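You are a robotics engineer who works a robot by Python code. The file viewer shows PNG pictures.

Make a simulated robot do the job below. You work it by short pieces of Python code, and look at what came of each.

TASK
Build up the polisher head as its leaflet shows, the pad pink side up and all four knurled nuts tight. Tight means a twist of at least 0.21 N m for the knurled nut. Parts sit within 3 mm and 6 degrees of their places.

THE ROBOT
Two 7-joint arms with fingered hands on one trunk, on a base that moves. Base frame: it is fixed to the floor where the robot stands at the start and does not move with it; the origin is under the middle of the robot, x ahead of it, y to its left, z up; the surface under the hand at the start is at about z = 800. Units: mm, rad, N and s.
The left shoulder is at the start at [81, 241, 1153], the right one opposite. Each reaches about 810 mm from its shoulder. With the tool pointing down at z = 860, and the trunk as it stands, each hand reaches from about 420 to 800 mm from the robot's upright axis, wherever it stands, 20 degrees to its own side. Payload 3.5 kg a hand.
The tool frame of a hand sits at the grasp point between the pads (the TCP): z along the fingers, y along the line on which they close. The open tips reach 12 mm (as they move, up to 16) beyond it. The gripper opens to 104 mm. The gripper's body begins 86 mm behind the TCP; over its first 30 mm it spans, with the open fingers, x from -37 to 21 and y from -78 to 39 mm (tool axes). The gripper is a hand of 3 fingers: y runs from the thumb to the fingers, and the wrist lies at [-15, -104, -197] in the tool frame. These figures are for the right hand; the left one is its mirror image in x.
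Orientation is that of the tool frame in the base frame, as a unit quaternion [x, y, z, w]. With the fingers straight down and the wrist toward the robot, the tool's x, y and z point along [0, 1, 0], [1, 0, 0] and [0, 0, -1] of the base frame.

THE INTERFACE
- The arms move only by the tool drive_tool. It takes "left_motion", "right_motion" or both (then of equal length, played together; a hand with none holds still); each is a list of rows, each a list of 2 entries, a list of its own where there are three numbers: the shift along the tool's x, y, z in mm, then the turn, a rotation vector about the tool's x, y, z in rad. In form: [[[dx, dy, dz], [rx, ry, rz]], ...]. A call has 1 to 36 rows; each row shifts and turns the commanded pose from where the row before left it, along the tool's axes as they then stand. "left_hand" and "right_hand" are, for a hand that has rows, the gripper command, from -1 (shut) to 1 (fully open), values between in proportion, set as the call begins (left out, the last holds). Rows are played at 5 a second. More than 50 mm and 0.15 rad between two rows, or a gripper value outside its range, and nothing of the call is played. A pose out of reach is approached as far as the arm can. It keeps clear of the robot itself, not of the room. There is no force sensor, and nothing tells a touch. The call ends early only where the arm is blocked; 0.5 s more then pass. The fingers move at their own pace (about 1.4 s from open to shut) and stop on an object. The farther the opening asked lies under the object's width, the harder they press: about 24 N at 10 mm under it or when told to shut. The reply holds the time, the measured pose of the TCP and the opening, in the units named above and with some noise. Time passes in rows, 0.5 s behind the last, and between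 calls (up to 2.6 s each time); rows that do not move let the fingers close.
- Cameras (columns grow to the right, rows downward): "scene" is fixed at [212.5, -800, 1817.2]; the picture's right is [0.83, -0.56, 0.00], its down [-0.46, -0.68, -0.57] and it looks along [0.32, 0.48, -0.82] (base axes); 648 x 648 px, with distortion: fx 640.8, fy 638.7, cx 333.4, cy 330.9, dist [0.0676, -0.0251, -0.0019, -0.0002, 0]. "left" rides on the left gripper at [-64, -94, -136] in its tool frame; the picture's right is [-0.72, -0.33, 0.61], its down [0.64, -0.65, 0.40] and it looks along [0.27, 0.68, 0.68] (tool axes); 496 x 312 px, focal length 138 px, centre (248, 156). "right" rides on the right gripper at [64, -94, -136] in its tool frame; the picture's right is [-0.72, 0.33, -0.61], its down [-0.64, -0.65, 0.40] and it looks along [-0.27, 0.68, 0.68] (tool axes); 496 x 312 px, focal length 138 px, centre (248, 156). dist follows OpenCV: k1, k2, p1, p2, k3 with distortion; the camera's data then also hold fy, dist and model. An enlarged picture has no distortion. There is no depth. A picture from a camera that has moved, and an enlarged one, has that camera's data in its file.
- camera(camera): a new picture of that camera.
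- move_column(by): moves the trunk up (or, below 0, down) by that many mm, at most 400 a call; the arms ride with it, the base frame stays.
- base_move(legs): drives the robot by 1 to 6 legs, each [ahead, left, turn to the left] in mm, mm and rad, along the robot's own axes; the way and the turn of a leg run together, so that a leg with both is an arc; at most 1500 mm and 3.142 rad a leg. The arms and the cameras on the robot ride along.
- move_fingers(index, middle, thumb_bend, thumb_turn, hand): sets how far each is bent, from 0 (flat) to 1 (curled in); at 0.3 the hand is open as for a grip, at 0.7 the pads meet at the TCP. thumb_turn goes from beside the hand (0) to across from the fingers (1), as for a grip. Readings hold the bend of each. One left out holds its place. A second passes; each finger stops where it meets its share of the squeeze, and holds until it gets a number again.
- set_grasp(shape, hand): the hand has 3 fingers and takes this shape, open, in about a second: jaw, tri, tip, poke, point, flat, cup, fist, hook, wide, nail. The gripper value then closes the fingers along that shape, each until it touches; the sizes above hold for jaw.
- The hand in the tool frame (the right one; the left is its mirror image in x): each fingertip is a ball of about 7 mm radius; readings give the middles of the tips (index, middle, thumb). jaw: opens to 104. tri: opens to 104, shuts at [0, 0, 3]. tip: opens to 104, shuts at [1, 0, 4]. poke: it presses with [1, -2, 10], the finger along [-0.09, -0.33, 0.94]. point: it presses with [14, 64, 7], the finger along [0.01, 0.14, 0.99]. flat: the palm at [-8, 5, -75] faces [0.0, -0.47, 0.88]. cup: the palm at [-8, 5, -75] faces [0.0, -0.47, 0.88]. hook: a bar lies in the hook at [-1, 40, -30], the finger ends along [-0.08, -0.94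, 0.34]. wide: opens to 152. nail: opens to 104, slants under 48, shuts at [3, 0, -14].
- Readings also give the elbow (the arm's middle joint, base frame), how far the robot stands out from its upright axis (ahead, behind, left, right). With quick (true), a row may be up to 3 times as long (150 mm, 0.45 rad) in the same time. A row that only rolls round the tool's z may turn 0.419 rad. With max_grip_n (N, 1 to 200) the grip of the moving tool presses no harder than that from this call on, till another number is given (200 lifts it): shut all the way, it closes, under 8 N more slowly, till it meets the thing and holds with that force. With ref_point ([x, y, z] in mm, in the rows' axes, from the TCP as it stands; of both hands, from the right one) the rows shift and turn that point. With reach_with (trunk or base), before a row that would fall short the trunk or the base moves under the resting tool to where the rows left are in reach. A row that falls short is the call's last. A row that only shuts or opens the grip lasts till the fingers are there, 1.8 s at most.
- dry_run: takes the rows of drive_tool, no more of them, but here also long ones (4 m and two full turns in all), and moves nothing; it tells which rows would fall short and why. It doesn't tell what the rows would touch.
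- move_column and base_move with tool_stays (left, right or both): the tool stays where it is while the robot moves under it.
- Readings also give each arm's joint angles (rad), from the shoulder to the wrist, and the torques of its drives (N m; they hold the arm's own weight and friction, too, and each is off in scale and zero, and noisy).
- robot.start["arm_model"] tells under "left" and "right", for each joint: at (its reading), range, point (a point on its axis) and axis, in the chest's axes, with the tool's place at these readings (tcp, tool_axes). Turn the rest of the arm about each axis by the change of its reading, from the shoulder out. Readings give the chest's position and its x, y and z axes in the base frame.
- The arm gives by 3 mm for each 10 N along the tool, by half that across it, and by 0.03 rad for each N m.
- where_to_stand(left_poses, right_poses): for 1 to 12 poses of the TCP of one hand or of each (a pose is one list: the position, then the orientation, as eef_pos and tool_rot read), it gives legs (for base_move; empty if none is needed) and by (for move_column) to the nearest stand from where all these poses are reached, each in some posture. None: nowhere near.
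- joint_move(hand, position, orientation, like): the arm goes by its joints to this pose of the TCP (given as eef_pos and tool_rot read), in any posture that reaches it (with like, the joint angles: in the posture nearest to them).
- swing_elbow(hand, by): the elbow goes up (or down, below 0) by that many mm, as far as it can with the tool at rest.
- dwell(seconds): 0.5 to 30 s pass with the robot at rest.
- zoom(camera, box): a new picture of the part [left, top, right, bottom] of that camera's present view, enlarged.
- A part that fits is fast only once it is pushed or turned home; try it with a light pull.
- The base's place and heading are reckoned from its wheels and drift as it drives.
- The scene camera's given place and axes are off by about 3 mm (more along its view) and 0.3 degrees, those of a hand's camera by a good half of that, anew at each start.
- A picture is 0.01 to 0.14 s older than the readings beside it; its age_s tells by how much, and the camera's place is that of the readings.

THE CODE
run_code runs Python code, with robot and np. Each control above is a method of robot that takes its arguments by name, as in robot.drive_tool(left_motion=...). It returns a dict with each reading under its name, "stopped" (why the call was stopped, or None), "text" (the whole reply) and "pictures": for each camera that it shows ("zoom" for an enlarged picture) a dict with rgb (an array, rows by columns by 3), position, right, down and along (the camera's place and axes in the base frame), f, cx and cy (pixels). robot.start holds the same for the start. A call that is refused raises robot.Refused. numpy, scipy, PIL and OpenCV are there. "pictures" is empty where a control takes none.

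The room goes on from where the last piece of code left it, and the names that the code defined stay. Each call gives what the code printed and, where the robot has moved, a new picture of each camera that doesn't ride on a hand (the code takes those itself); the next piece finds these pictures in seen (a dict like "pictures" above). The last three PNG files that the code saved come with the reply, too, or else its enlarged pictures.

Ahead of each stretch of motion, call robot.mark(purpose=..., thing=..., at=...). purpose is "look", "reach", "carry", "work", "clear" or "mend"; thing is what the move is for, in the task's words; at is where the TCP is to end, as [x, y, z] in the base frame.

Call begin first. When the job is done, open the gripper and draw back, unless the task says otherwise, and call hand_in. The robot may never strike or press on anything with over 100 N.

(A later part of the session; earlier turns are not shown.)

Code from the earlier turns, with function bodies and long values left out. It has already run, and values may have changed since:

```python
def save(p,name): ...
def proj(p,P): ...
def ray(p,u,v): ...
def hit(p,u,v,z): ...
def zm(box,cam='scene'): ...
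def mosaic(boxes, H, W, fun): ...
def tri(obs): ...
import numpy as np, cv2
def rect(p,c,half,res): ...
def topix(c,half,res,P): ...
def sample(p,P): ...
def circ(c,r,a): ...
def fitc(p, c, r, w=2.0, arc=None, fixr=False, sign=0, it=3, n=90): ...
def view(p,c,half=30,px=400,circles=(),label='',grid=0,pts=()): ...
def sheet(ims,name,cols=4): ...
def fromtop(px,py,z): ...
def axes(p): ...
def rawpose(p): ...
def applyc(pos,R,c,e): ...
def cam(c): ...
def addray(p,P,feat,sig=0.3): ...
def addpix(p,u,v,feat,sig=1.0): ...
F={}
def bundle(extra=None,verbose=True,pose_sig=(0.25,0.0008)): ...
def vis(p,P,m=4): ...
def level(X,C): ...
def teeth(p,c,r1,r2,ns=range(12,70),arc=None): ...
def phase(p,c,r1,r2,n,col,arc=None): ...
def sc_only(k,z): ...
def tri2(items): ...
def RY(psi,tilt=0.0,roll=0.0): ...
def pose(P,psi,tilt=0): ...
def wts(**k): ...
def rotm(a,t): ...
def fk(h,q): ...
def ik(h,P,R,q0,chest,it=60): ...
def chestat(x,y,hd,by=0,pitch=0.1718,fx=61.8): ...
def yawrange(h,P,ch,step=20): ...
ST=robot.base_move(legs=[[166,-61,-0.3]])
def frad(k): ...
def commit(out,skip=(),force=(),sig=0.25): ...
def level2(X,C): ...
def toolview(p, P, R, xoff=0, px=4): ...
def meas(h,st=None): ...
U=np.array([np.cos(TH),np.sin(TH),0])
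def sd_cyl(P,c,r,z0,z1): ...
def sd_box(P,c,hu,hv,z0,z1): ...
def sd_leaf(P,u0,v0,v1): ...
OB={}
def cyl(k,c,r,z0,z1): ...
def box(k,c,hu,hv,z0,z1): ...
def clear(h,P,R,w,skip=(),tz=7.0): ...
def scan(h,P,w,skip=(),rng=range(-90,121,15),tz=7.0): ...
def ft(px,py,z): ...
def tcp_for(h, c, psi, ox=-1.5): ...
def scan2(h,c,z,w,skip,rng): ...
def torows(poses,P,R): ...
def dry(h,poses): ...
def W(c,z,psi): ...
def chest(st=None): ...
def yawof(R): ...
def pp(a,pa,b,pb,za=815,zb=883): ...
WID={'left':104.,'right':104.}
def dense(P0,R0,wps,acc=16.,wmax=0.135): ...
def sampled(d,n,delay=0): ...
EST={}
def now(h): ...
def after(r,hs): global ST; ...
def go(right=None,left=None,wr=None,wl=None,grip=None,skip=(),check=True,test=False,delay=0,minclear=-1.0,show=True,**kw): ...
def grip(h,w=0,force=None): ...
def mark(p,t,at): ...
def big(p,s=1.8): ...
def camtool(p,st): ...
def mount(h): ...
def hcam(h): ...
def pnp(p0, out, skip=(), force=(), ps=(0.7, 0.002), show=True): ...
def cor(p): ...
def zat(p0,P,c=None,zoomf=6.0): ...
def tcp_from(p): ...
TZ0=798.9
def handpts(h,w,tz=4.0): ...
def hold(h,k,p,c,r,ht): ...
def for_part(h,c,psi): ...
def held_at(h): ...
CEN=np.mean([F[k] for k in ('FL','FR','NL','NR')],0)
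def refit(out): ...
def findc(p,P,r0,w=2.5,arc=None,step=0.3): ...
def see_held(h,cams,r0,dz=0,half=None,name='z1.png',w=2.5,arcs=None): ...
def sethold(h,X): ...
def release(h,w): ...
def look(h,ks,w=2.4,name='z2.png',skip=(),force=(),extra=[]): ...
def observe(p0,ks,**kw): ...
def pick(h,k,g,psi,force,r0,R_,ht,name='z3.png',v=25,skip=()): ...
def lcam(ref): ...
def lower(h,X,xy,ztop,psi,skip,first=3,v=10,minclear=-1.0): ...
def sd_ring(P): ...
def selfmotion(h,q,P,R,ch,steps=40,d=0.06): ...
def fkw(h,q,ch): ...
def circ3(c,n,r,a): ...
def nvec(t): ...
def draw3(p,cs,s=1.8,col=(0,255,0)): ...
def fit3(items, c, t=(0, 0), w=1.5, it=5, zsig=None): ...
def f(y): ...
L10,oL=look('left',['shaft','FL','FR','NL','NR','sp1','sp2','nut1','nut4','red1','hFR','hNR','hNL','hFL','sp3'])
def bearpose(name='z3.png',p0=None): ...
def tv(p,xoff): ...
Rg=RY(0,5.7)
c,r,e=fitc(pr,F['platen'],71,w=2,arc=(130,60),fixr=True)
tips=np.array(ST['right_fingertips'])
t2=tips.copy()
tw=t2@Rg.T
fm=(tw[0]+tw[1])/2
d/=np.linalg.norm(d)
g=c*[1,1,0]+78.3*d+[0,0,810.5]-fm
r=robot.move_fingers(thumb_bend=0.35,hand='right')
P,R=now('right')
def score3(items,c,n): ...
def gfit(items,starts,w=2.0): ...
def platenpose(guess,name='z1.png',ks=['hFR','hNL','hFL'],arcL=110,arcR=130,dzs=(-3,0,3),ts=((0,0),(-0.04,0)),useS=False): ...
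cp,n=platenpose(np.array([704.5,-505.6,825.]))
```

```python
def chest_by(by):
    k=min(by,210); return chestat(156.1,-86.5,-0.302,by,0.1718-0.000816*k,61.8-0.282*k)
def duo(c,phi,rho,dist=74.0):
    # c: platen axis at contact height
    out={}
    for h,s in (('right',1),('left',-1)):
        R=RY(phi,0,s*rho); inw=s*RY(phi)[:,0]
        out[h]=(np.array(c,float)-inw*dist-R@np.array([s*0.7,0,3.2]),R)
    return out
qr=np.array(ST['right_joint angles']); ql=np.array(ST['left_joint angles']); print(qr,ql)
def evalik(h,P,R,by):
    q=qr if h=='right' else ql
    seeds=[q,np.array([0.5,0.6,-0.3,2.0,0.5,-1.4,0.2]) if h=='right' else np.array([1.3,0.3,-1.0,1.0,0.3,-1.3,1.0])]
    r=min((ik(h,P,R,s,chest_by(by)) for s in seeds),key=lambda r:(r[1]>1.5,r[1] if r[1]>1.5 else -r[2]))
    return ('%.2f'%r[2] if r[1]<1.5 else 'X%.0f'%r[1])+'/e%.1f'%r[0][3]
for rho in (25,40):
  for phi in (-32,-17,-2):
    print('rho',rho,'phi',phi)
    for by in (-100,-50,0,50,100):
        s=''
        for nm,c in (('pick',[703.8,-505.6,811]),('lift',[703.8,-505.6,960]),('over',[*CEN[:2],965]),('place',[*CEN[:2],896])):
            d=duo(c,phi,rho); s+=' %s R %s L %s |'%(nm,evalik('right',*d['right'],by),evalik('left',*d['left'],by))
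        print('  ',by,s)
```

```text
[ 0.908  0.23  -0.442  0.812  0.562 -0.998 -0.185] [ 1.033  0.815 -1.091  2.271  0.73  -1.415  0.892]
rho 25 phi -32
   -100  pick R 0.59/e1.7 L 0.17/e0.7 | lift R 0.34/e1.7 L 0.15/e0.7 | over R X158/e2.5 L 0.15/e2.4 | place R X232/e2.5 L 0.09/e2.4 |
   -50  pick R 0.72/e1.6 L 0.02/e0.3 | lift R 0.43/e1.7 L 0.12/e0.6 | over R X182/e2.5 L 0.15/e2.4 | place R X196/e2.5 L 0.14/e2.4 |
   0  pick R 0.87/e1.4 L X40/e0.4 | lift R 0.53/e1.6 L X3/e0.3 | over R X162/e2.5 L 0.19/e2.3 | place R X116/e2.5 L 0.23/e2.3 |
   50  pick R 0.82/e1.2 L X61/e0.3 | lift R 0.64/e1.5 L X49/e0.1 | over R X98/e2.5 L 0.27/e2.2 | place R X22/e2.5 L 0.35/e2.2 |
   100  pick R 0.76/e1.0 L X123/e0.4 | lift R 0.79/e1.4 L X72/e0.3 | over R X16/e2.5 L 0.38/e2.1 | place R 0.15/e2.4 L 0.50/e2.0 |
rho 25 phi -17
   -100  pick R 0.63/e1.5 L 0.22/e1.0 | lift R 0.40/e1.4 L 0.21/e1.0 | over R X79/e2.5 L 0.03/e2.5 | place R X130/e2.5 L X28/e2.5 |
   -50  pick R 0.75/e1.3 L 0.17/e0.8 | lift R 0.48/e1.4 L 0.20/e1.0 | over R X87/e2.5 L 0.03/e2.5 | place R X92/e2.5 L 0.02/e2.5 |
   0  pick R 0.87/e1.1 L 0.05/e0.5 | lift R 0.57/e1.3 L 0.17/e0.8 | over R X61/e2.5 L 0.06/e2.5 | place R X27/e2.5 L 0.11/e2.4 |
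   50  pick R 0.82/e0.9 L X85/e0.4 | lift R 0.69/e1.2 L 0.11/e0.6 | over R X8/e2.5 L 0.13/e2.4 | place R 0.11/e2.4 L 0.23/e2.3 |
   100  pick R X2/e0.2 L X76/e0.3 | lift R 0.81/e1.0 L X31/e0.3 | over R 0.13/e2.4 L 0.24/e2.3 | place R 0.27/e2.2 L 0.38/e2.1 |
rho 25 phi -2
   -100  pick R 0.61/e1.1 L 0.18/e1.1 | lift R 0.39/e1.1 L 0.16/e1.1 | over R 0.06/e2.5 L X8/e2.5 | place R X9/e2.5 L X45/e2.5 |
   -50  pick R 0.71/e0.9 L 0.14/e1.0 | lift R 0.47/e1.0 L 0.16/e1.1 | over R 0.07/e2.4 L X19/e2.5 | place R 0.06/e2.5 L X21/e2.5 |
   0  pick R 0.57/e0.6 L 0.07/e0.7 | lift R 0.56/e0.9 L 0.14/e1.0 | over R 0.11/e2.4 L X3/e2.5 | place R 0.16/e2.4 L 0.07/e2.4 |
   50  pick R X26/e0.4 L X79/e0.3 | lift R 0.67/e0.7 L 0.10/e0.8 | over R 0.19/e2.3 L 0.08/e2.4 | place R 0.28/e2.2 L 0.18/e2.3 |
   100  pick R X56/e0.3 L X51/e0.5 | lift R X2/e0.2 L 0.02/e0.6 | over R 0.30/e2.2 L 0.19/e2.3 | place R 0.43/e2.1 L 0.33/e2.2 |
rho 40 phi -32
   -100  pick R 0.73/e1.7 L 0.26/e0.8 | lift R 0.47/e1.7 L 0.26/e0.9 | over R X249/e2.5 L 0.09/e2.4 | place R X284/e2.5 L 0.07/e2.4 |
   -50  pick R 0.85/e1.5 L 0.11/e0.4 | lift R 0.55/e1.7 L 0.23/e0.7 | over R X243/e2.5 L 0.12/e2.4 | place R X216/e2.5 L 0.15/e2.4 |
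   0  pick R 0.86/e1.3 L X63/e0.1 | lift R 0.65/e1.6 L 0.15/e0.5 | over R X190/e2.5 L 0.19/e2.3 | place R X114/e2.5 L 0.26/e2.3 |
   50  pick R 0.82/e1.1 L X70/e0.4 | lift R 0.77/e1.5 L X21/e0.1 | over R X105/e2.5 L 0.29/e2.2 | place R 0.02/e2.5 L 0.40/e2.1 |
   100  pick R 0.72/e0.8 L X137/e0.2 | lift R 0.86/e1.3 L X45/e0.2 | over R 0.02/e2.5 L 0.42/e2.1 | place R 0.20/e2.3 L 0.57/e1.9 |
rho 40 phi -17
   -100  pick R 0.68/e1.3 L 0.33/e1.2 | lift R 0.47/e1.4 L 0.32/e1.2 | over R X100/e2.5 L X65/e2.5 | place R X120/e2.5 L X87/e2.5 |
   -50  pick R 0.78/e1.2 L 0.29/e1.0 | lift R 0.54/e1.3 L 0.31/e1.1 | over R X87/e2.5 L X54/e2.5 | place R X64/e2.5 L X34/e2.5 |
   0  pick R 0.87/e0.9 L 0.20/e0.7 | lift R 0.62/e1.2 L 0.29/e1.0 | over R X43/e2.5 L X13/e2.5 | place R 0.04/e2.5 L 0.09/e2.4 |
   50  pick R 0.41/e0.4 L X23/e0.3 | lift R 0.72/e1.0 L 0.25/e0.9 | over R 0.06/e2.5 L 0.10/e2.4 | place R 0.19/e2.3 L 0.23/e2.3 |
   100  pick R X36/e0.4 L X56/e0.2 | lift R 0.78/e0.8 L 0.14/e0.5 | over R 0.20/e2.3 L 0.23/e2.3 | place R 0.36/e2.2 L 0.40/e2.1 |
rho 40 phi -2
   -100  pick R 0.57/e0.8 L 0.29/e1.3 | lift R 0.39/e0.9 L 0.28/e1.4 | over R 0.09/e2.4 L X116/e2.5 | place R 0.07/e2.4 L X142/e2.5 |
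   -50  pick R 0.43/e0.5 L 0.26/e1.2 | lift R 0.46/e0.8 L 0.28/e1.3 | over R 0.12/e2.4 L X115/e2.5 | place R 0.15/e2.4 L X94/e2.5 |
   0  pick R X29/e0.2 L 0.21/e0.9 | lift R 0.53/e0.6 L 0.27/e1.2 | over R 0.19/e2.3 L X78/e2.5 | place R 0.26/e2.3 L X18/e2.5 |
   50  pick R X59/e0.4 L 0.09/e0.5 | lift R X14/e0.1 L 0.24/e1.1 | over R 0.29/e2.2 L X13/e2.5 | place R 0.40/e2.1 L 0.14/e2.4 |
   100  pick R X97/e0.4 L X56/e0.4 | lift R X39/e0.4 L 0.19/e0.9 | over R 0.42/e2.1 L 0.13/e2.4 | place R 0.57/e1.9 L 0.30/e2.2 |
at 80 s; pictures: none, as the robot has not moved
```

```python
def armclear(h,q,ch,skip=()):
    p,r,ax,pt=fk(h,q); W_=ch[0]+pt@ch[1].T; sh,el,wr=W_[1],W_[3],W_[5]
    Q=np.array([el+(wr-el)*t for t in np.linspace(0,1,15)]+[sh+(el-sh)*t for t in np.linspace(0,1,8)]); rr=np.array([58]+[48]*13+[52]+[55]*8)
    return min(((f(Q)-rr).min(),k) for k,f in OB.items() if k not in skip)
cyl('platen',[703.8,-505.6,0],71,TZ0,819.4); cyl('pad',F['pad'],63,814,820)
for by in (-60,-30,-10):
  for rho in (18,24):
    for phi in (-17,-8):
        d=duo([703.8,-505.6,811],phi,rho,79); s=''
        for h,seed in (('right',qr),('left',np.array([1.3,0.3,-1.0,1.0,0.3,-1.3,1.0]))):
            ch=chest_by(by); q,e,m,el=ik(h,*d[h],seed,ch); hc=clear(h,*d[h],40,['platen','tp'])
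            sm=[(x,mm,ee) for x,mm,j,ee in selfmotion(h,q,*d[h],ch,12,0.15) if mm>0.05] if e<2 else []
            cl=[(round(ee[2]),round(armclear(h,x,ch)[0])) for x,mm,ee in sm]
            s+=' | %s e%.0f elb %.2f hand %.0f %s arm %s'%(h[0],e,q[3],hc[0],hc[1],(min(cl),max(cl)) if cl else None)
        print(by,rho,phi,s)
```

```text
-60 18 -17  | r e0 elb 1.40 hand 7 pad arm ((880, 10), (1031, 127)) | l e0 elb 0.80 hand 46 FR arm ((971, -1), (1094, 42))
-60 18 -8  | r e0 elb 1.21 hand 3 pad arm ((903, 30), (1034, 125)) | l e0 elb 0.87 hand 23 FR arm ((969, 7), (1092, 26))
-60 24 -17  | r e0 elb 1.35 hand 6 pad arm ((882, 11), (1024, 118)) | l e0 elb 0.90 hand 46 tpc arm ((947, -16), (1094, 30))
-60 24 -8  | r e0 elb 1.13 hand 1 pad arm ((909, 36), (1027, 116)) | l e0 elb 0.99 hand 28 FR arm ((941, -6), (1101, 31))
-30 18 -17  | r e0 elb 1.31 hand 7 pad arm ((908, 39), (1049, 127)) | l e0 elb 0.63 hand 46 FR arm ((1016, 17), (1084, 39))
-30 18 -8  | r e0 elb 1.11 hand 3 pad arm ((933, 60), (1051, 125)) | l e0 elb 0.73 hand 23 FR arm ((1007, 22), (1082, 26))
-30 24 -17  | r e0 elb 1.25 hand 6 pad arm ((911, 41), (1042, 118)) | l e0 elb 0.75 hand 46 tpc arm ((985, -3), (1097, 31))
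-30 24 -8  | r e0 elb 1.02 hand 1 pad arm ((940, 67), (1044, 116)) | l e0 elb 0.86 hand 28 FR arm ((972, 5), (1106, 31))
-10 18 -17  | r e0 elb 1.24 hand 7 pad arm ((928, 59), (1062, 127)) | l e1 elb 0.43 hand 46 FR arm None
-10 18 -8  | r e0 elb 1.02 hand 3 pad arm ((954, 82), (1063, 125)) | l e0 elb 0.59 hand 23 FR arm None
-10 24 -17  | r e0 elb 1.17 hand 6 pad arm ((931, 64), (1054, 118)) | l e0 elb 0.61 hand 46 tpc arm ((1017, 9), (1096, 31))
-10 24 -8  | r e0 elb 0.92 hand 1 pad arm ((963, 91), (1056, 116)) | l e0 elb 0.75 hand 28 FR arm ((1000, 13), (1100, 31))
at 80 s; pictures: none, as the robot has not moved
```

```python
PHI,RHO=-17,18; c0=np.array([703.8,-505.6,811.]); d=duo(c0,PHI,RHO,79)
P,R=now('right'); mark('mend','platen',d['right'][0]+[0,0,50])
go(right=[(P+[0,0,45],R,30,20),(d['right'][0]+[0,0,50],d['right'][1])],check=False)
for h in ('right','left'):
    r=robot.set_grasp(shape='tip',hand=h); after(r,0); print(r[h+'_fingertips'])
r=robot.move_column(by=-125,tool_stays='both'); after(r,0); EST.clear(); print(r['text'])
WID.update(right=104,left=104)
```

```text
right at [ 677.7 -583.6  862.4] err [-2.5 -0.9 -1.4] [ 0.   -0.06  0.2 ] w 137.1 stopped None
[[1.4, 59.7, 2.8], [-9.4, -2.8, -43.4], [-1.0, -58.2, 1.6]]
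[[-0.9, 57.9, 2.8], [9.2, -3.8, -43.3], [-0.6, -59.3, 2.4]]
clock: 87.0
left_eef_pos: [609.1, -87.4, 985.6]
left_tool_rot: [0.905, 0.425, 0.0, 0.002]
left_gripper_width: 103.7
left_shape: tip
left_bend: [0.3, 0.93, 0.3, 0.97]
left_fingertips: [[-0.5, 58.2, 1.8], [8.8, -4.6, -45.8], [-0.6, -59.3, 2.4]]
left_joint angles: [1.405, 0.763, -0.878, 2.414, 1.103, -1.745, 0.998]
left_joint torques: [9.81, 1.48, 3.4, -0.83, -0.63, 0.32, 0.03]
left_elbow: [589.0, 232.6, 1050.6]
right_eef_pos: [676.1, -583.6, 863.6]
right_tool_rot: [0.793, 0.589, 0.126, -0.091]
right_gripper_width: 96.8
right_shape: tip
right_bend: [0.3, 0.93, 0.35, 0.97]
right_fingertips: [[1.0, 58.0, 1.9], [-8.9, -3.4, -46.6], [0.2, -59.5, 1.3]]
right_joint angles: [0.908, 0.524, -0.122, 1.412, 0.789, -1.4, 0.166]
right_joint torques: [16.98, 3.69, 3.94, 2.3, 0.37, 0.93, 0.03]
right_elbow: [313.1, -545.0, 935.3]
trunk travel left (down, up): [-215.0, 539.0]
robot x, y, heading: [156.1, -86.5, -0.3]
stands out: [712.0, 240.0, 507.0, 458.0]
chest position: [227.3, -108.5, 1121.9]
chest axes: [[0.9343, -0.2918, -0.2049], [0.2982, 0.9545, 0.0], [0.1955, -0.0611, 0.9788]]
at 87 s; pictures: scene
```

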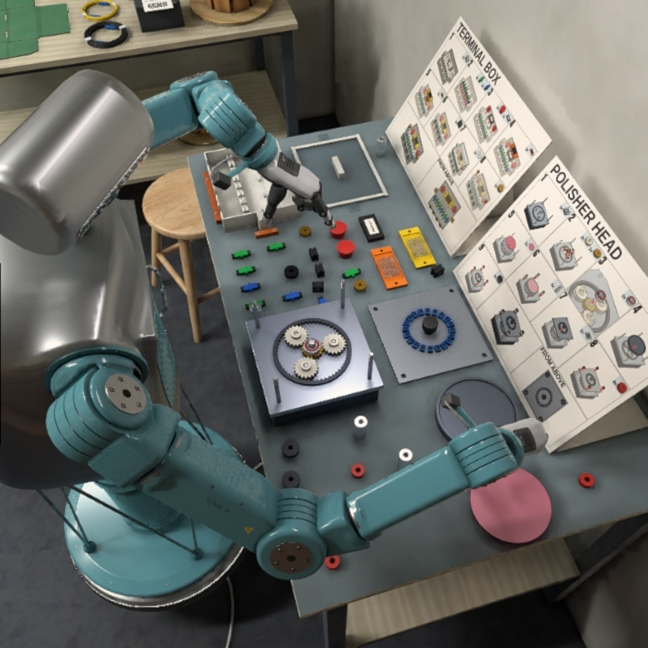

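```python
S9=cam('scene'); ps=zat(S9,[703.8,-505.6,819.4]); c,r,e=fitc(ps,[703.8,-505.6,819.4],65.85,w=2.5,fixr=True,arc=(45,60)); print(c,e)
c0=np.array([c[0],c[1],811.]); d=duo(c0,PHI,RHO,79)
def armsim(h,ps,ch=None):
    ch=ch or chest(); q=np.array(ST[h+'_joint angles']); out=[]
    for P,R in ps:
        q=ik(h,P,R,q,ch,it=15)[0]; out.append(armclear(h,q,ch))
    return min(out),q.round(2)
wl=[W([720,-200],975,-28)+(46,60),(d['left'][0]+[0,0,120],d['left'][1],46,50),(d['left'][0]+[0,0,30],d['left'][1],30)]
wr=[(d['right'][0]+[0,0,30],d['right'][1])]
ps=go(left=wl,right=wr,wl=40,wr=40,test=True); print(armsim('left',ps['left']),armsim('right',ps['right']))
mark('mend','platen',d['left'][0])
ps=go(left=wl,right=wr,wl=40,wr=40)
for h in ('left','right'): print(h,ST[h+'_fingertips'],ST[h+'_joint angles'],ST[h+'_elbow'],armclear(h,ST[h+'_joint angles'],chest()))
L13,o=look('left',['hFR','hNR','hFL','hNL','red4','sp2','sp1'],name='z1.png')
R13,o=look('right',['hFR','hNR','hFL','hNL','sp2','sp1'],name='z2.png')
sheet([big(L13),big(R13)],'z3.png',2)
```

```text
[ 704.12619364 -505.55423925  819.4       ] 0.029277526003416723
right rows 14 clear 16.5 platen @13
left rows 14 clear 16.6 platen @13
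every row is in reach
left fingertips at the last pose, as now bent (base frame): [[782.0, -447.0, 840.0], [730.0, -406.0, 884.0], [670.0, -413.0, 840.0]]
right fingertips at the last pose, as now bent (base frame): [[738.0, -597.0, 841.0], [671.0, -603.0, 885.0], [626.0, -564.0, 843.0]]
((np.float64(36.337295816190604), 'FL'), array([ 1.41, -0.28, -1.19,  0.76,  0.56, -1.04,  1.17])) ((np.float64(70.75048520370487), 'red3'), array([ 0.88,  0.51, -0.13,  1.38,  0.78, -1.35,  0.15]))
right rows 14 clear 16.5 platen @13
left rows 14 clear 16.6 platen @13
right at [ 681.8 -582.7  843.3] err [ 1.3 -0.  -0.5] [0.15 0.34 0.17] w 39.4 stopped None
left at [ 727.2 -431.4  842.9] err [-0.5 -3.  -0.9] [ 0.08  0.07 -0.13] w 41.5 stopped None
left [[-0.3, 27.3, 3.2], [8.8, -4.6, -45.8], [-0.5, -28.0, 3.8]] [1.536, -0.269, -1.471, 0.73, 0.822, -0.951, 1.272] [548.3, -70.5, 1052.7] (np.float64(46.88257854172164), 'FL')
right [[0.0, 27.4, 4.1], [-8.9, -3.4, -46.6], [0.1, -28.2, 2.6]] [0.894, 0.508, -0.131, 1.367, 0.78, -1.356, 0.143] [311.6, -537.0, 930.4] (np.float64(71.87480161180119), 'red3')
pnp left [ 0.42  0.24 -0.03] [-0.2 -1.3 -0.5] {'red4': 0.04}
tcp [ 727.5 -430.4  844.2] read [ 727.2 -431.4  842.9] yaw -17.1
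pnp right [-0.82 -0.03  0.03] [-0.3 -1.  -0.6] {'hNR': 0.09, 'hFL': 0.04}
tcp [ 681.  -582.5  843.9] read [ 681.8 -582.7  843.3] yaw -16.8
at 93 s; pictures: scene, z1.png, z2.png, z3.png
```

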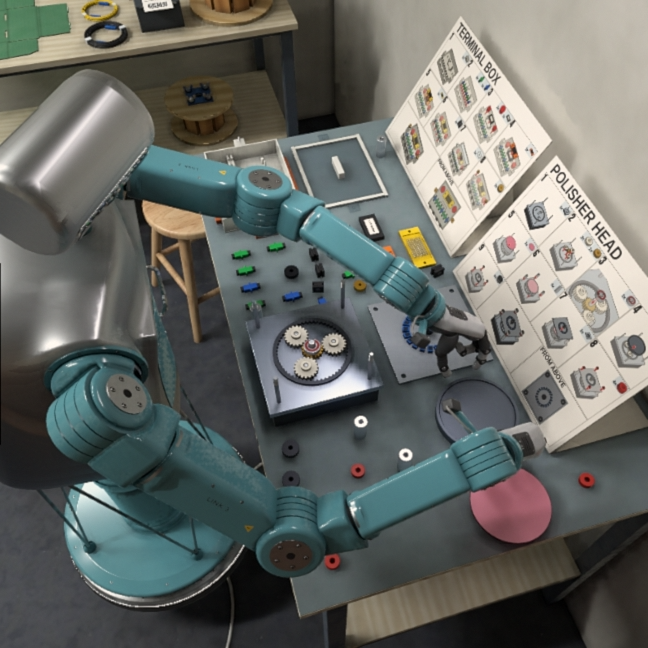

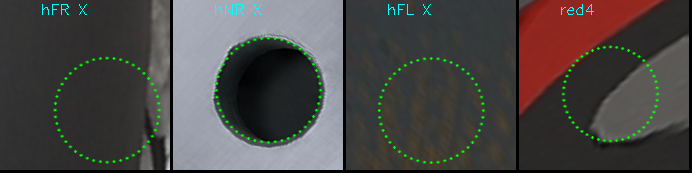

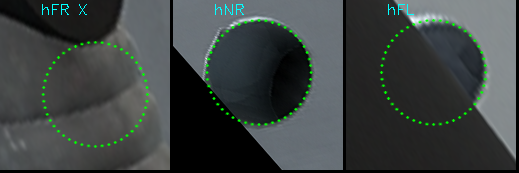

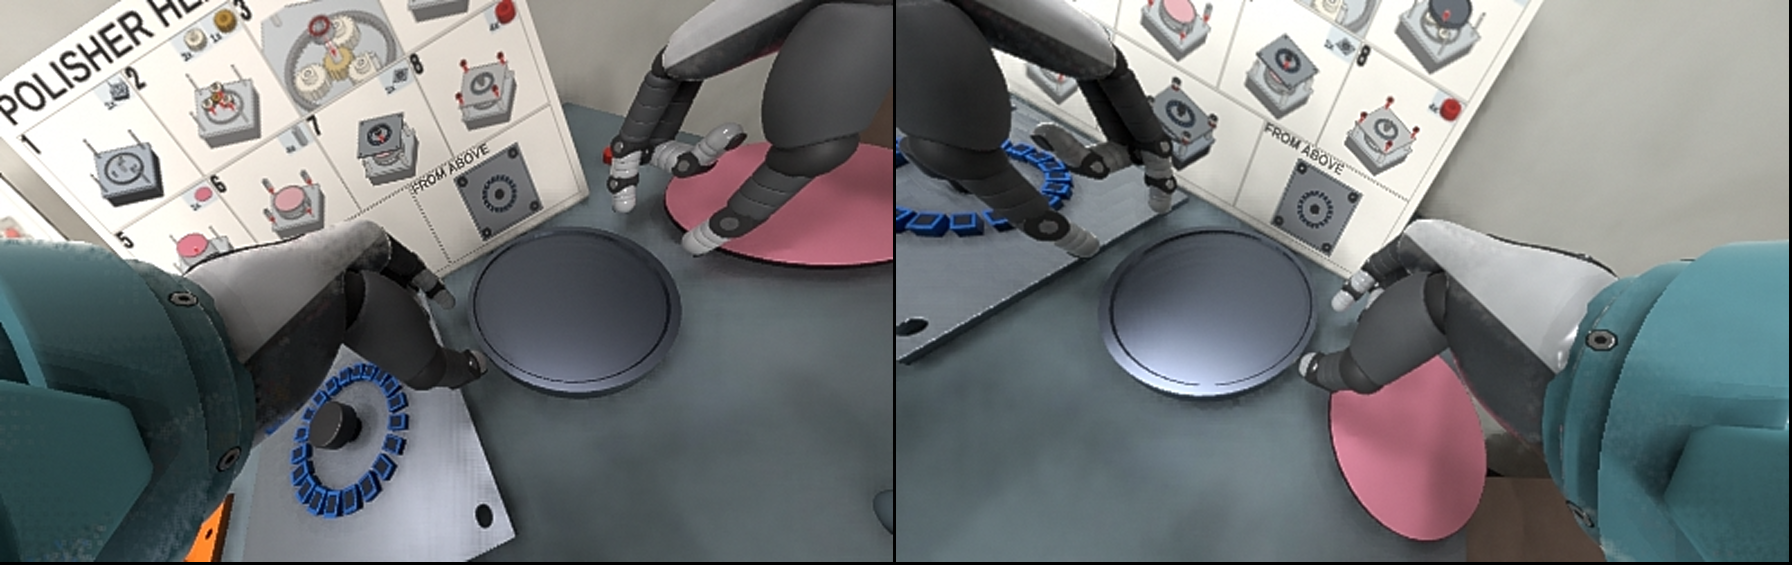

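```python
def duo(c,phi,rho,dist=74.0):
    out={}
    for h,s in (('right',1),('left',-1)):
        R=RY(phi,0,s*rho); inw=s*RY(phi)[:,0]
        out[h]=(np.array(c,float)-inw*dist-R@np.array([s*0.2,-0.3,3.4]),R)
    return out
def disc_in(p0,guess,zoomf=2.2,starts=((0,0,0),),rs=(71,65.85),w=2.5):
    p=zat(p0,guess,zoomf=zoomf); items=[(p,r,0,None) for r in rs]
    c,n,e=gfit(items,[(np.array(guess)+s,(0,0)) for s in starts],w=w); return c,n,e,p
ims=[]; top=np.array([c0[0],c0[1],819.4])
for h,p0 in (('left',L13),('right',R13)):
    p0.pop('fix'); cor(p0); c,n,e,p=disc_in(p0,top); print(h,(c-top).round(2),n.round(4),e); ims.append(draw3(p,[(c,n,71),(c,n,65.85)]))
    P,R=tcp_from(p0); EST[h]=(P-(c-top)*[1,1,0.5],R); print(EST[h][0],meas(h)[0])
sheet(ims,'z1.png',2)
c0[2]=810.0; a=duo(c0,PHI,RHO,77.5); b=duo(c0,PHI,RHO,67.2)
mark('reach','platen',b['right'][0])
go(left=[a['left']+(15,0),b['left']+(3,)],right=[a['right']+(15,0),b['right']+(3,)],check=False)
def duostate(guess,name='z2.png',starts=((0,0,0),(0,0,3),(0,0,-3))):
    ims=[]; out={}
    for h in ('left','right'):
        p0=hcam(h); c,n,e,p=disc_in(p0,guess,starts=starts); P,R=tcp_from(p0); EST[h]=(P,R); tw=P+np.array(ST[h+'_fingertips'])[[0,2]]@R.T; q=tw-c
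        print(h,'c',c.round(1),'n',n.round(3),'e %.2f'%e,'tips h',(q@n).round(1),'r',np.linalg.norm(q-np.outer(q@n,n),axis=1).round(1),np.array(ST[h+'_fingertips'])[[0,2]].tolist()); ims.append(draw3(p,[(c,n,71),(c,n,65.85)])); out[h]=(c,n,p0,p)
    sheet(ims,name,2); print('hand gap',np.linalg.norm(EST['left'][0]-EST['right'][0]).round(1),np.linalg.norm(meas('left')[0]-meas('right')[0]).round(1)); return out
o=duostate(top); print('asked gap',np.linalg.norm(b['left'][0]-b['right'][0]))
```

```text
left [-0.8  -1.33  0.61] [-2.1e-03 -6.0e-04  1.0e+00] 0.04053620486388065
[ 727.75157566 -429.49285377  843.81493723] [ 727.2 -431.4  842.9]
right [ 0.88 -0.25  0.15] [-2.e-04  8.e-04  1.e+00] 0.032519234476846806
[ 681.02637901 -582.35230085  843.87581997] [ 681.8 -582.7  843.3]
right at [ 686.5 -573.3  812.5] err [ 2.1 -2.2 -0.7] [-0.09 -0.2  -0.41] w 40.2 stopped None
left at [ 725.1 -438.   812.6] err [ 0.7  2.2 -0.6] [ 0.25  0.22 -0.09] w 41.6 stopped None
left c [ 704.6 -507.2  819.1] n [-0.003  0.001  1.   ] e 0.04 tips h [-9.9 -9.6] r [75.3 77.3] [[-0.3, 27.3, 3.2], [0.7, -28.8, 3.1]]
right c [ 703.8 -504.8  819.1] n [ 0.001 -0.     1.   ] e 0.04 tips h [-10.2  -9.9] r [74.9 74.9] [[0.0, 27.4, 4.1], [-1.0, -28.3, 3.3]]
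hand gap 139.8 140.7
asked gap 136.8817381682677
at 95 s; pictures: scene, z1.png, z2.png
```

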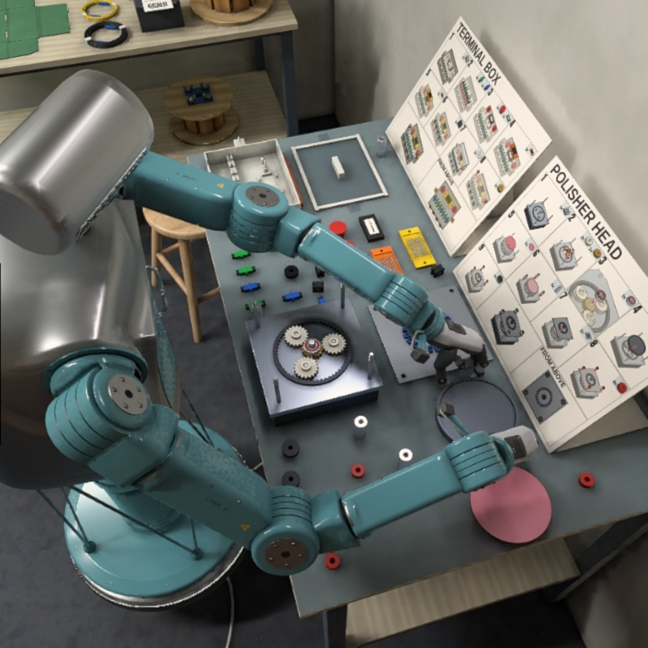

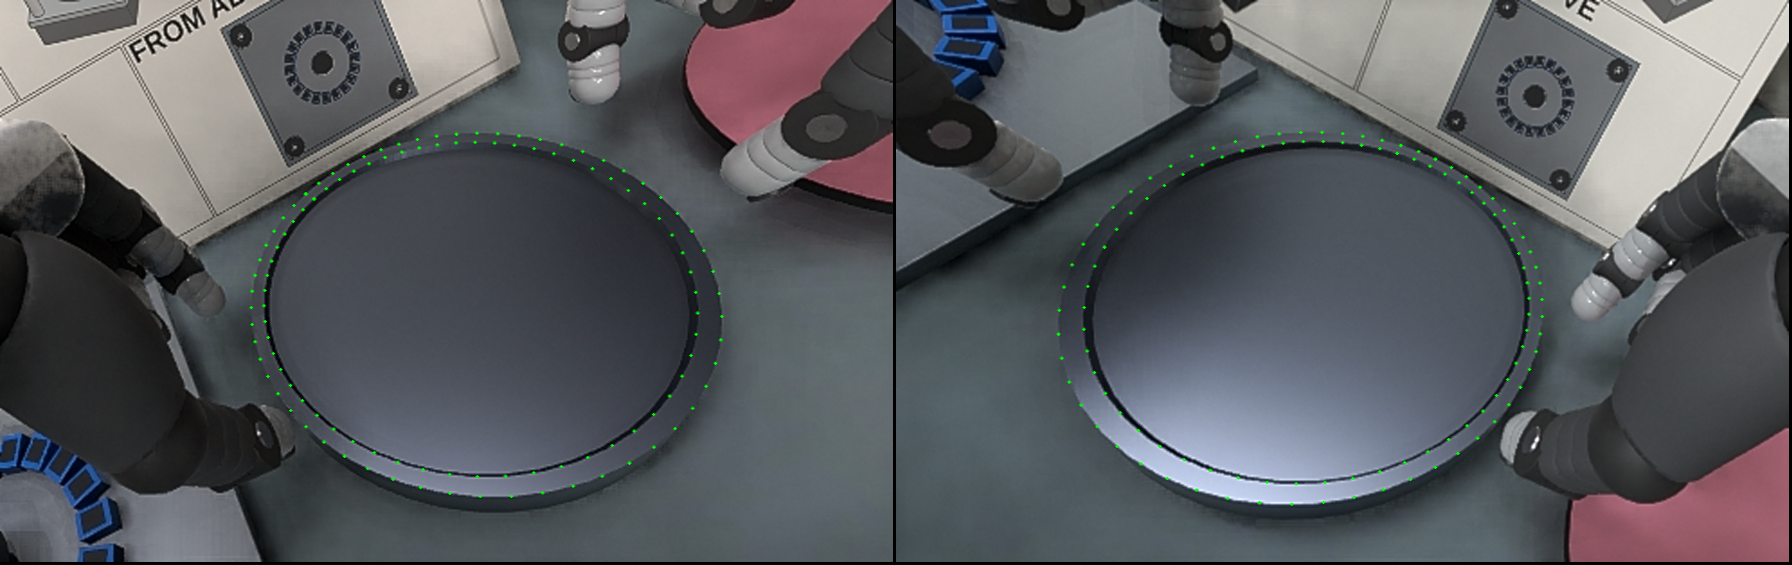

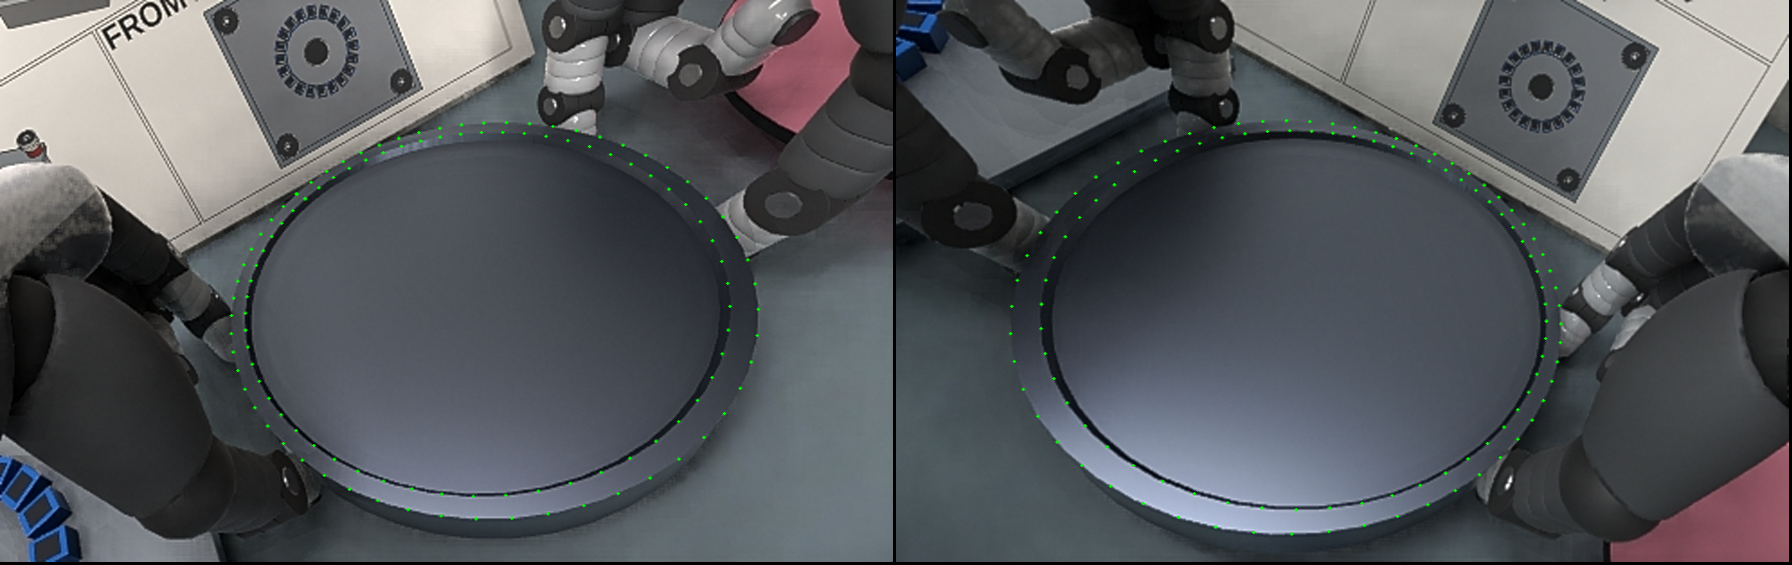

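```python
INW={'right':RY(PHI)[:,0],'left':-RY(PHI)[:,0]}
def duomove(wps,squeeze=0,acc=12.,test=False):
    # wps: shifts of the platen from where it is now: (vector, speed, blend)
    I=np.eye(3); d=dense(np.zeros(3),I,[(np.array(w[0],float),I)+tuple(w[1:]) for w in wps],acc=acc); n=int(np.ceil(d[0][-1])); ps=sampled(d,n); a={}; pp={}
    for h in ('left','right'):
        P,R=now(h); seq=([(P+INW[h]*squeeze,R)] if squeeze else [])+[(P+INW[h]*squeeze+p,R) for p,r in ps]; a[h+'_motion']=torows(seq,P,R); pp[h]=seq
    t=robot.dry_run(**a)['text']
    if 'short' in t or test:
        print(t)
        if test: return pp
        raise Exception('short')
    r=robot.drive_tool(**a); after(r,0); EST.clear(); print('rows',n,r['stopped'],[(meas(h)[0]-pp[h][-1][0]).round(1) for h in pp])
mark('carry','platen',now('right')[0]+[0,0,15])
duomove([([0,0,15],5)],squeeze=2)
o=duostate(top+[0,0,14])
```

```text
rows 4 None [array([ 0.8,  1.8, -3.4]), array([ 1.7, -1.3, -3.5])]
left c [ 705.5 -504.5  829.1] n [0.02  0.003 1.   ] e 0.04 tips h [-8.7 -7.9] r [74.5 76.1] [[-0.2, 27.3, 3.9], [0.5, -28.7, 2.0]]
right c [ 705.4 -503.9  829.3] n [0.019 0.001 1.   ] e 0.04 tips h [-8.  -9.3] r [75.7 75.5] [[-0.7, 28.0, 2.8], [-0.8, -28.4, 3.1]]
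hand gap 140.5 138.5
at 96 s; pictures: scene, z2.png
```

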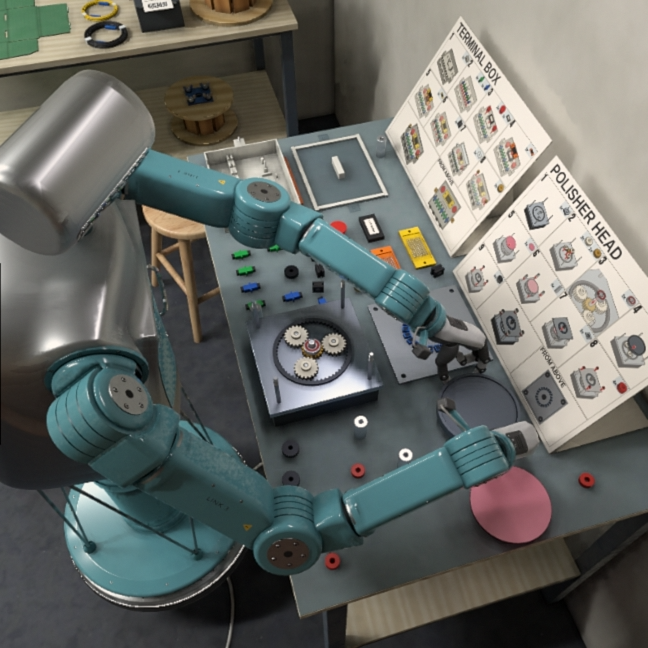

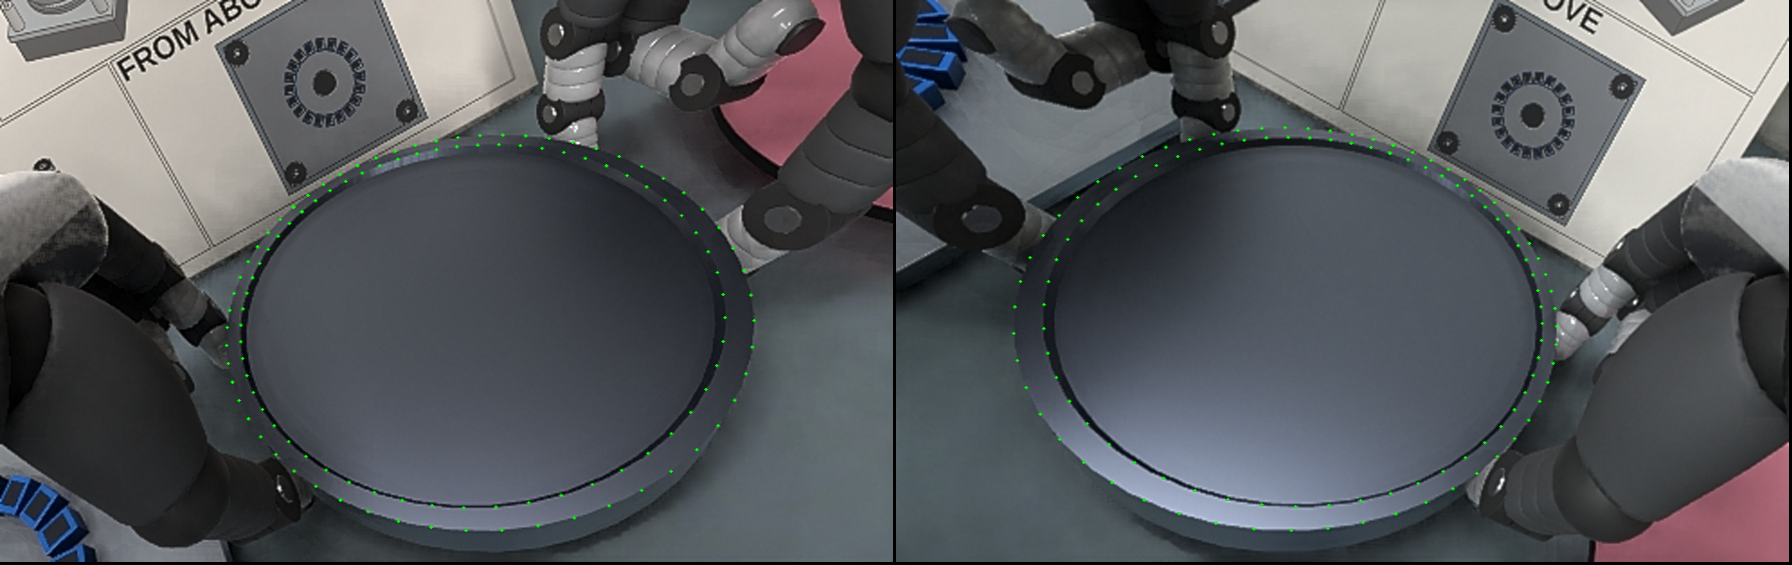

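```python
t0=ST['clock']; mark('carry','platen',now('right')[0]-62*U+[0,0,20])
duomove([([0,0,16],10,10),(-62*U+[0,0,20],25)],squeeze=1.5)
cP=o['right'][0]-62*U+[0,0,19]
o=duostate(cP); print(ST['clock']-t0,ST['left_joint angles'],ST['right_joint angles'])
```

```text
rows 6 None [array([ 0.1, -1.7, -0.3]), array([ 1.2, -2.2, -0.4])]
left c [ 646.1 -487.9  848.2] n [0.01  0.003 1.   ] e 0.03 tips h [-8.6 -7.4] r [75.5 76.8] [[1.7, 26.8, 3.5], [3.0, -26.7, 1.5]]
right c [ 645.9 -487.5  846.8] n [0.008 0.003 1.   ] e 0.04 tips h [-7.6 -9.1] r [73.5 76.2] [[-0.1, 27.9, 3.6], [-3.9, -28.2, 3.4]]
hand gap 138.1 137.6
1.9000000000000057 [1.518, -0.162, -1.532, 1.131, 0.702, -1.136, 1.559] [0.665, 0.564, -0.054, 1.719, 0.785, -1.428, 0.288]
at 98 s; pictures: scene, z2.png
```

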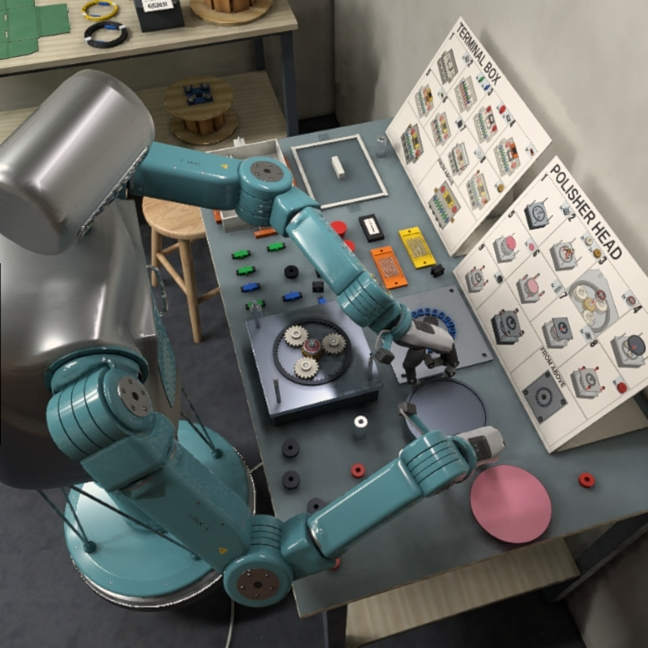

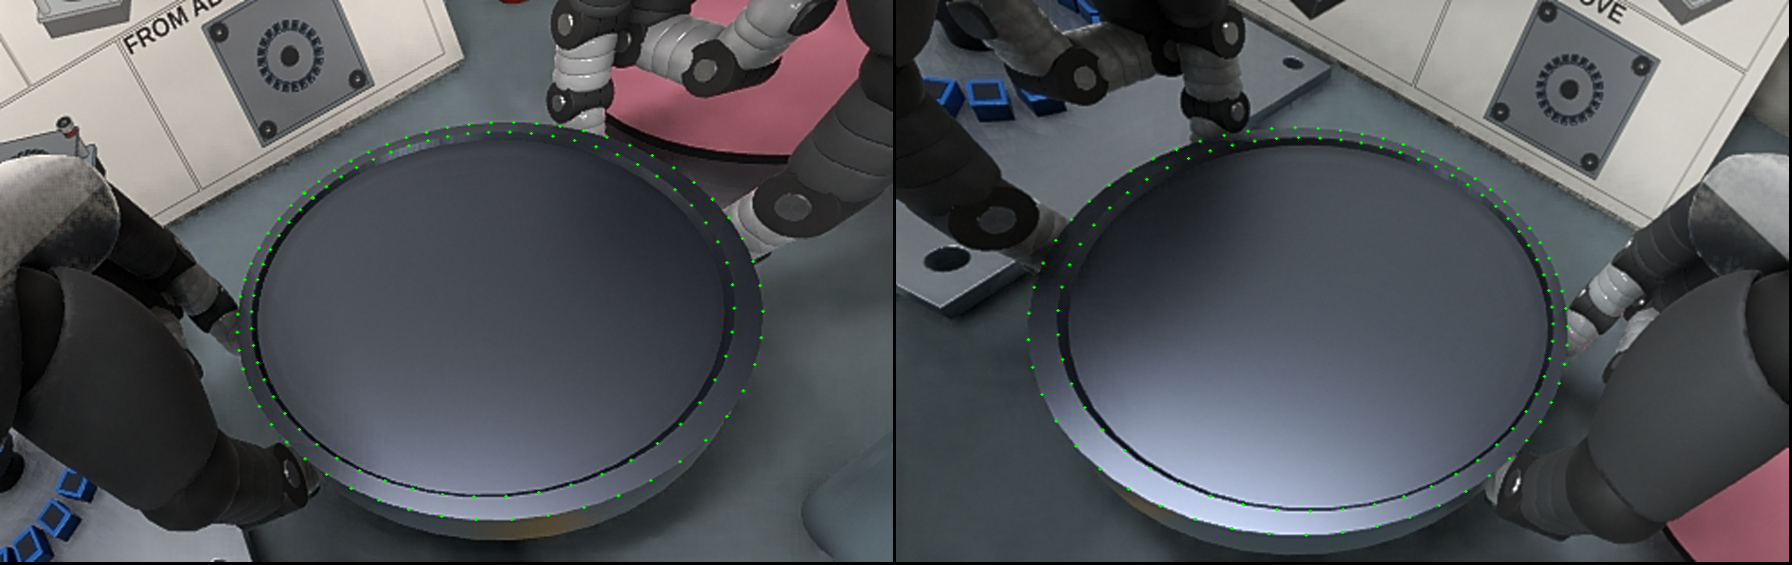

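```python
ok=True
for h in ('left','right'):
    P,R=now(h); q=np.array(ST[h+'_joint angles'])
    for dz in (70,140):
        q,e,m,el=ik(h,P+[0,0,dz],R,q,chest_by(-35+dz)); print(h,dz,q.round(2),round(e,1),round(m,2)); ok&=e<1.5
    for z in (967,896):
        q,e,m,el=ik(h,P+np.array([CEN[0]-646,CEN[1]+487.7,z+9-847.5]),R,q,chest_by(105)); print(h,'centre',z,q.round(2),round(e,1),round(m,2),el.round())
```

```text
left 70 [ 1.45 -0.2  -1.49  0.99  0.72 -1.08  1.46] 0.0 0.2
left 140 [ 1.39 -0.25 -1.46  0.84  0.74 -1.02  1.36] 0.0 0.15
left centre 967 [ 1.21  0.49 -1.53  2.22  0.47 -1.49  1.82] 0.0 0.29 [ 553.  164. 1140.]
left centre 896 [ 1.    0.49 -1.55  2.09  0.26 -1.37  1.76] 0.0 0.42 [ 525.  173. 1091.]
right 70 [ 0.69  0.6  -0.16  1.61  0.82 -1.35  0.3 ] 0.0 0.66
right 140 [ 0.71  0.62 -0.25  1.51  0.85 -1.29  0.3 ] 0.0 0.71
right centre 967 [ 0.34  0.59 -0.52  2.39  0.42 -1.54  0.98] 0.0 0.12 [ 173. -508. 1016.]
right centre 896 [ 0.21  0.62 -0.59  2.25  0.3  -1.29  0.97] 0.0 0.26 [ 139. -504. 1011.]
at 98 s; pictures: none, as the robot has not moved
```

```python
mark('carry','platen',now('right')[0]+[0,0,140])
r=robot.move_column(by=140); after(r,0); EST.clear(); print(r['stopped'],r['clock'],r['left_eef_pos'],r['right_eef_pos'],r['chest position'],r['trunk travel left (down, up)'])
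cP=(meas('left')[0]+meas('right')[0])/2+[0,0,5.5]
o=duostate(cP)
```

```text
None 100.6 [665.6, -420.9, 981.1] [627.3, -551.7, 983.7] [189.2, -95.7, 1261.0] [-355.0, 399.0]
left c [ 646.4 -487.7  985.3] n [0.014 0.016 1.   ] e 0.03 tips h [-8.2 -7. ] r [75.2 77. ] [[1.0, 28.0, 3.8], [3.0, -26.7, 1.5]]
right c [ 646.  -486.4  986.6] n [0.015 0.014 1.   ] e 0.05 tips h [-7.5 -8.6] r [73.6 75.7] [[-0.1, 27.9, 3.6], [-3.1, -28.2, 3.2]]
hand gap 137.4 136.3
at 101 s; pictures: scene, z2.png
```

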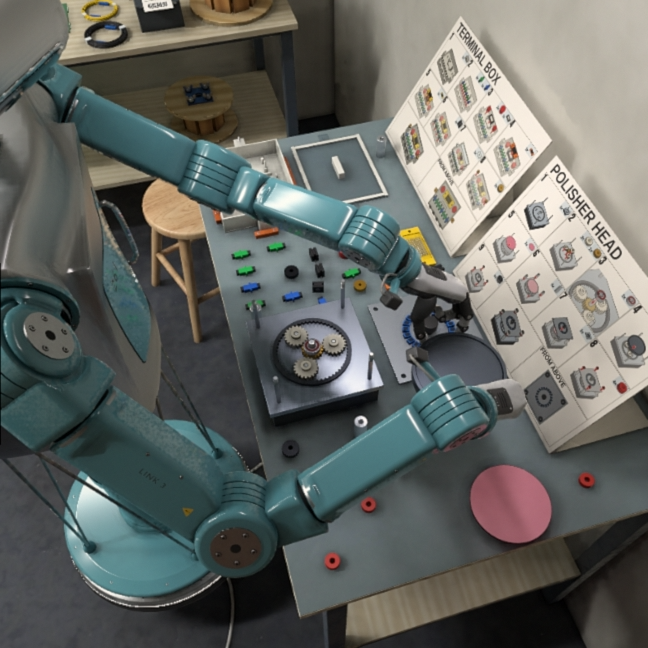

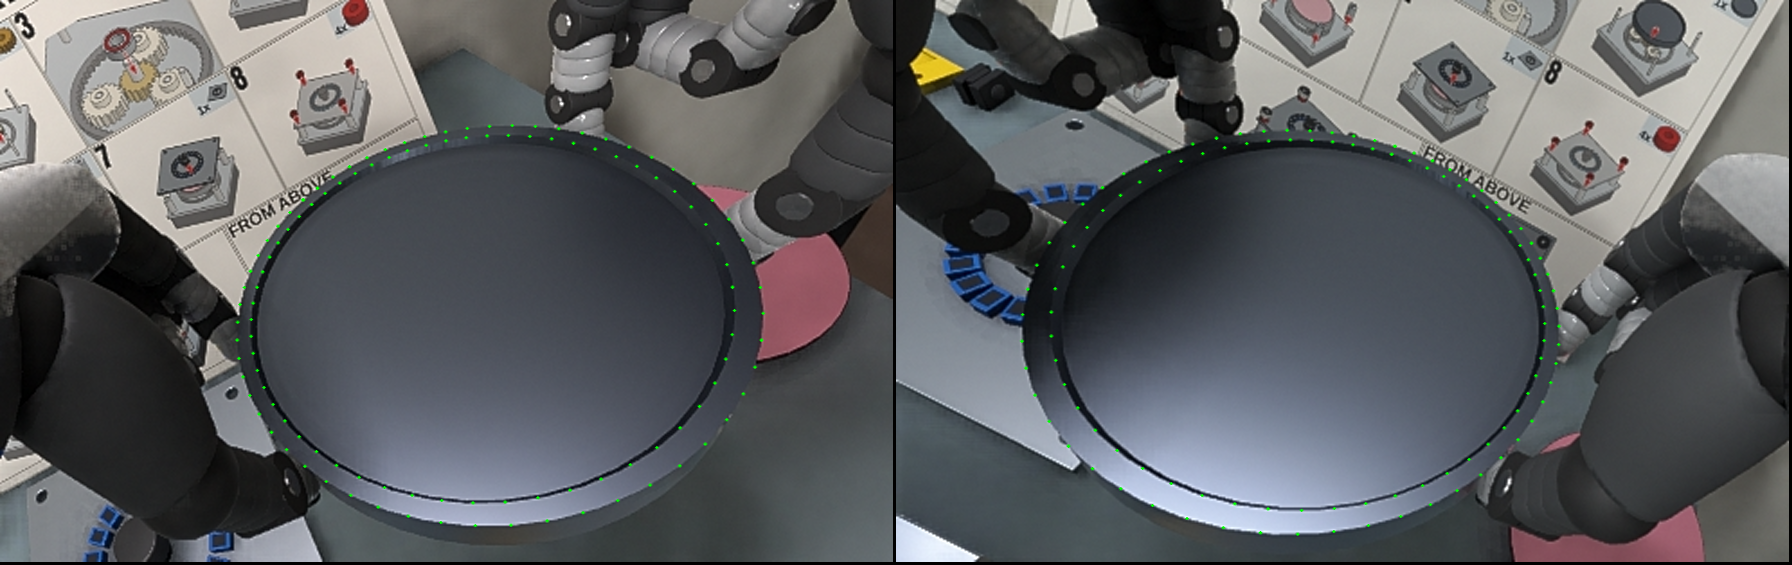

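```python
cP=(o['left'][0]+o['right'][0])/2; D=np.array([CEN[0]-cP[0],CEN[1]-cP[1],0]); dz=924.3-cP[2]
mark('carry','platen',now('right')[0]+D+[0,0,dz])
duomove([(D+[0,0,-5],30,22),(D+[0,0,dz],16)],acc=9)
guess=np.array([CEN[0],CEN[1],924.3])
def duolocate(guess,name='z3.png'):
    out={}; ims=[]; allitems=[]
    for h in ('left','right'):
        p0,ob=look(h,['FL','FR','NL','NR','nut4','sp3','sp1','sp2','nut1','nut2','red1','hFL','hNL','hFR','hNR'],name='z1.png' if h=='left' else 'z2.png')
        c,n,e,p=disc_in(p0,guess,starts=((0,0,0),(3,0,0),(-3,0,0),(0,3,0),(0,-3,0))); P,R=now(h); tw=P+np.array(ST[h+'_fingertips'])[[0,2]]@R.T; q=tw-c
        print(h,'c',c.round(2),'n',n.round(3),'e %.2f'%e,'tips h',(q@n).round(1),'bottom off',(c-20.3*n-F['shaft']).round(2)); ims.append(draw3(p,[(c,n,71),(c,n,65.85)])); out[h]=(c,n)
    sheet(ims,name,2); return out
o=duolocate(guess)
```

```text
rows 14 None [array([ 1. , -1.8,  1.1]), array([ 0.1, -2. ,  0.2])]
pnp left [0.11 0.61 0.05] [ 0.2  0.5 -0.7] {'FR': 0.02, 'NL': 0.2, 'NR': 0.02, 'nut4': 0.02, 'sp3': 0.11, 'sp1': 0.45, 'nut1': 0.09, 'hFL': 0.13, 'hNL': 1.57, 'hFR': 0.04}
tcp [ 538.7 -202.3  919.6] read [ 538.9 -203.3  918.9] yaw -16.8
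left c [ 517.79 -268.21  925.15] n [0.011 0.022 1.   ] e 0.03 tips h [-7.7 -8.4] bottom off [-0.05 -1.09  6.98]
pnp right [-0.11  0.03  0.73] [-1.1  1.2 -0.3] {'FL': 0.05, 'NL': 0.12, 'NR': 0.02, 'sp3': 0.1, 'sp2': 0.18, 'nut1': 0.02, 'red1': 0.05, 'hFL': 0.02, 'hFR': 0.06, 'hNR': 0.11}
tcp [ 497.7 -334.1  923. ] read [ 497.6 -334.8  922. ] yaw -17.5
right c [ 517.85 -267.85  925.14] n [0.01  0.024 1.   ] e 0.03 tips h [-7.4 -7.9] bottom off [ 0.03 -0.77  6.97]
at 104 s; pictures: scene, z1.png, z2.png, z3.png
```

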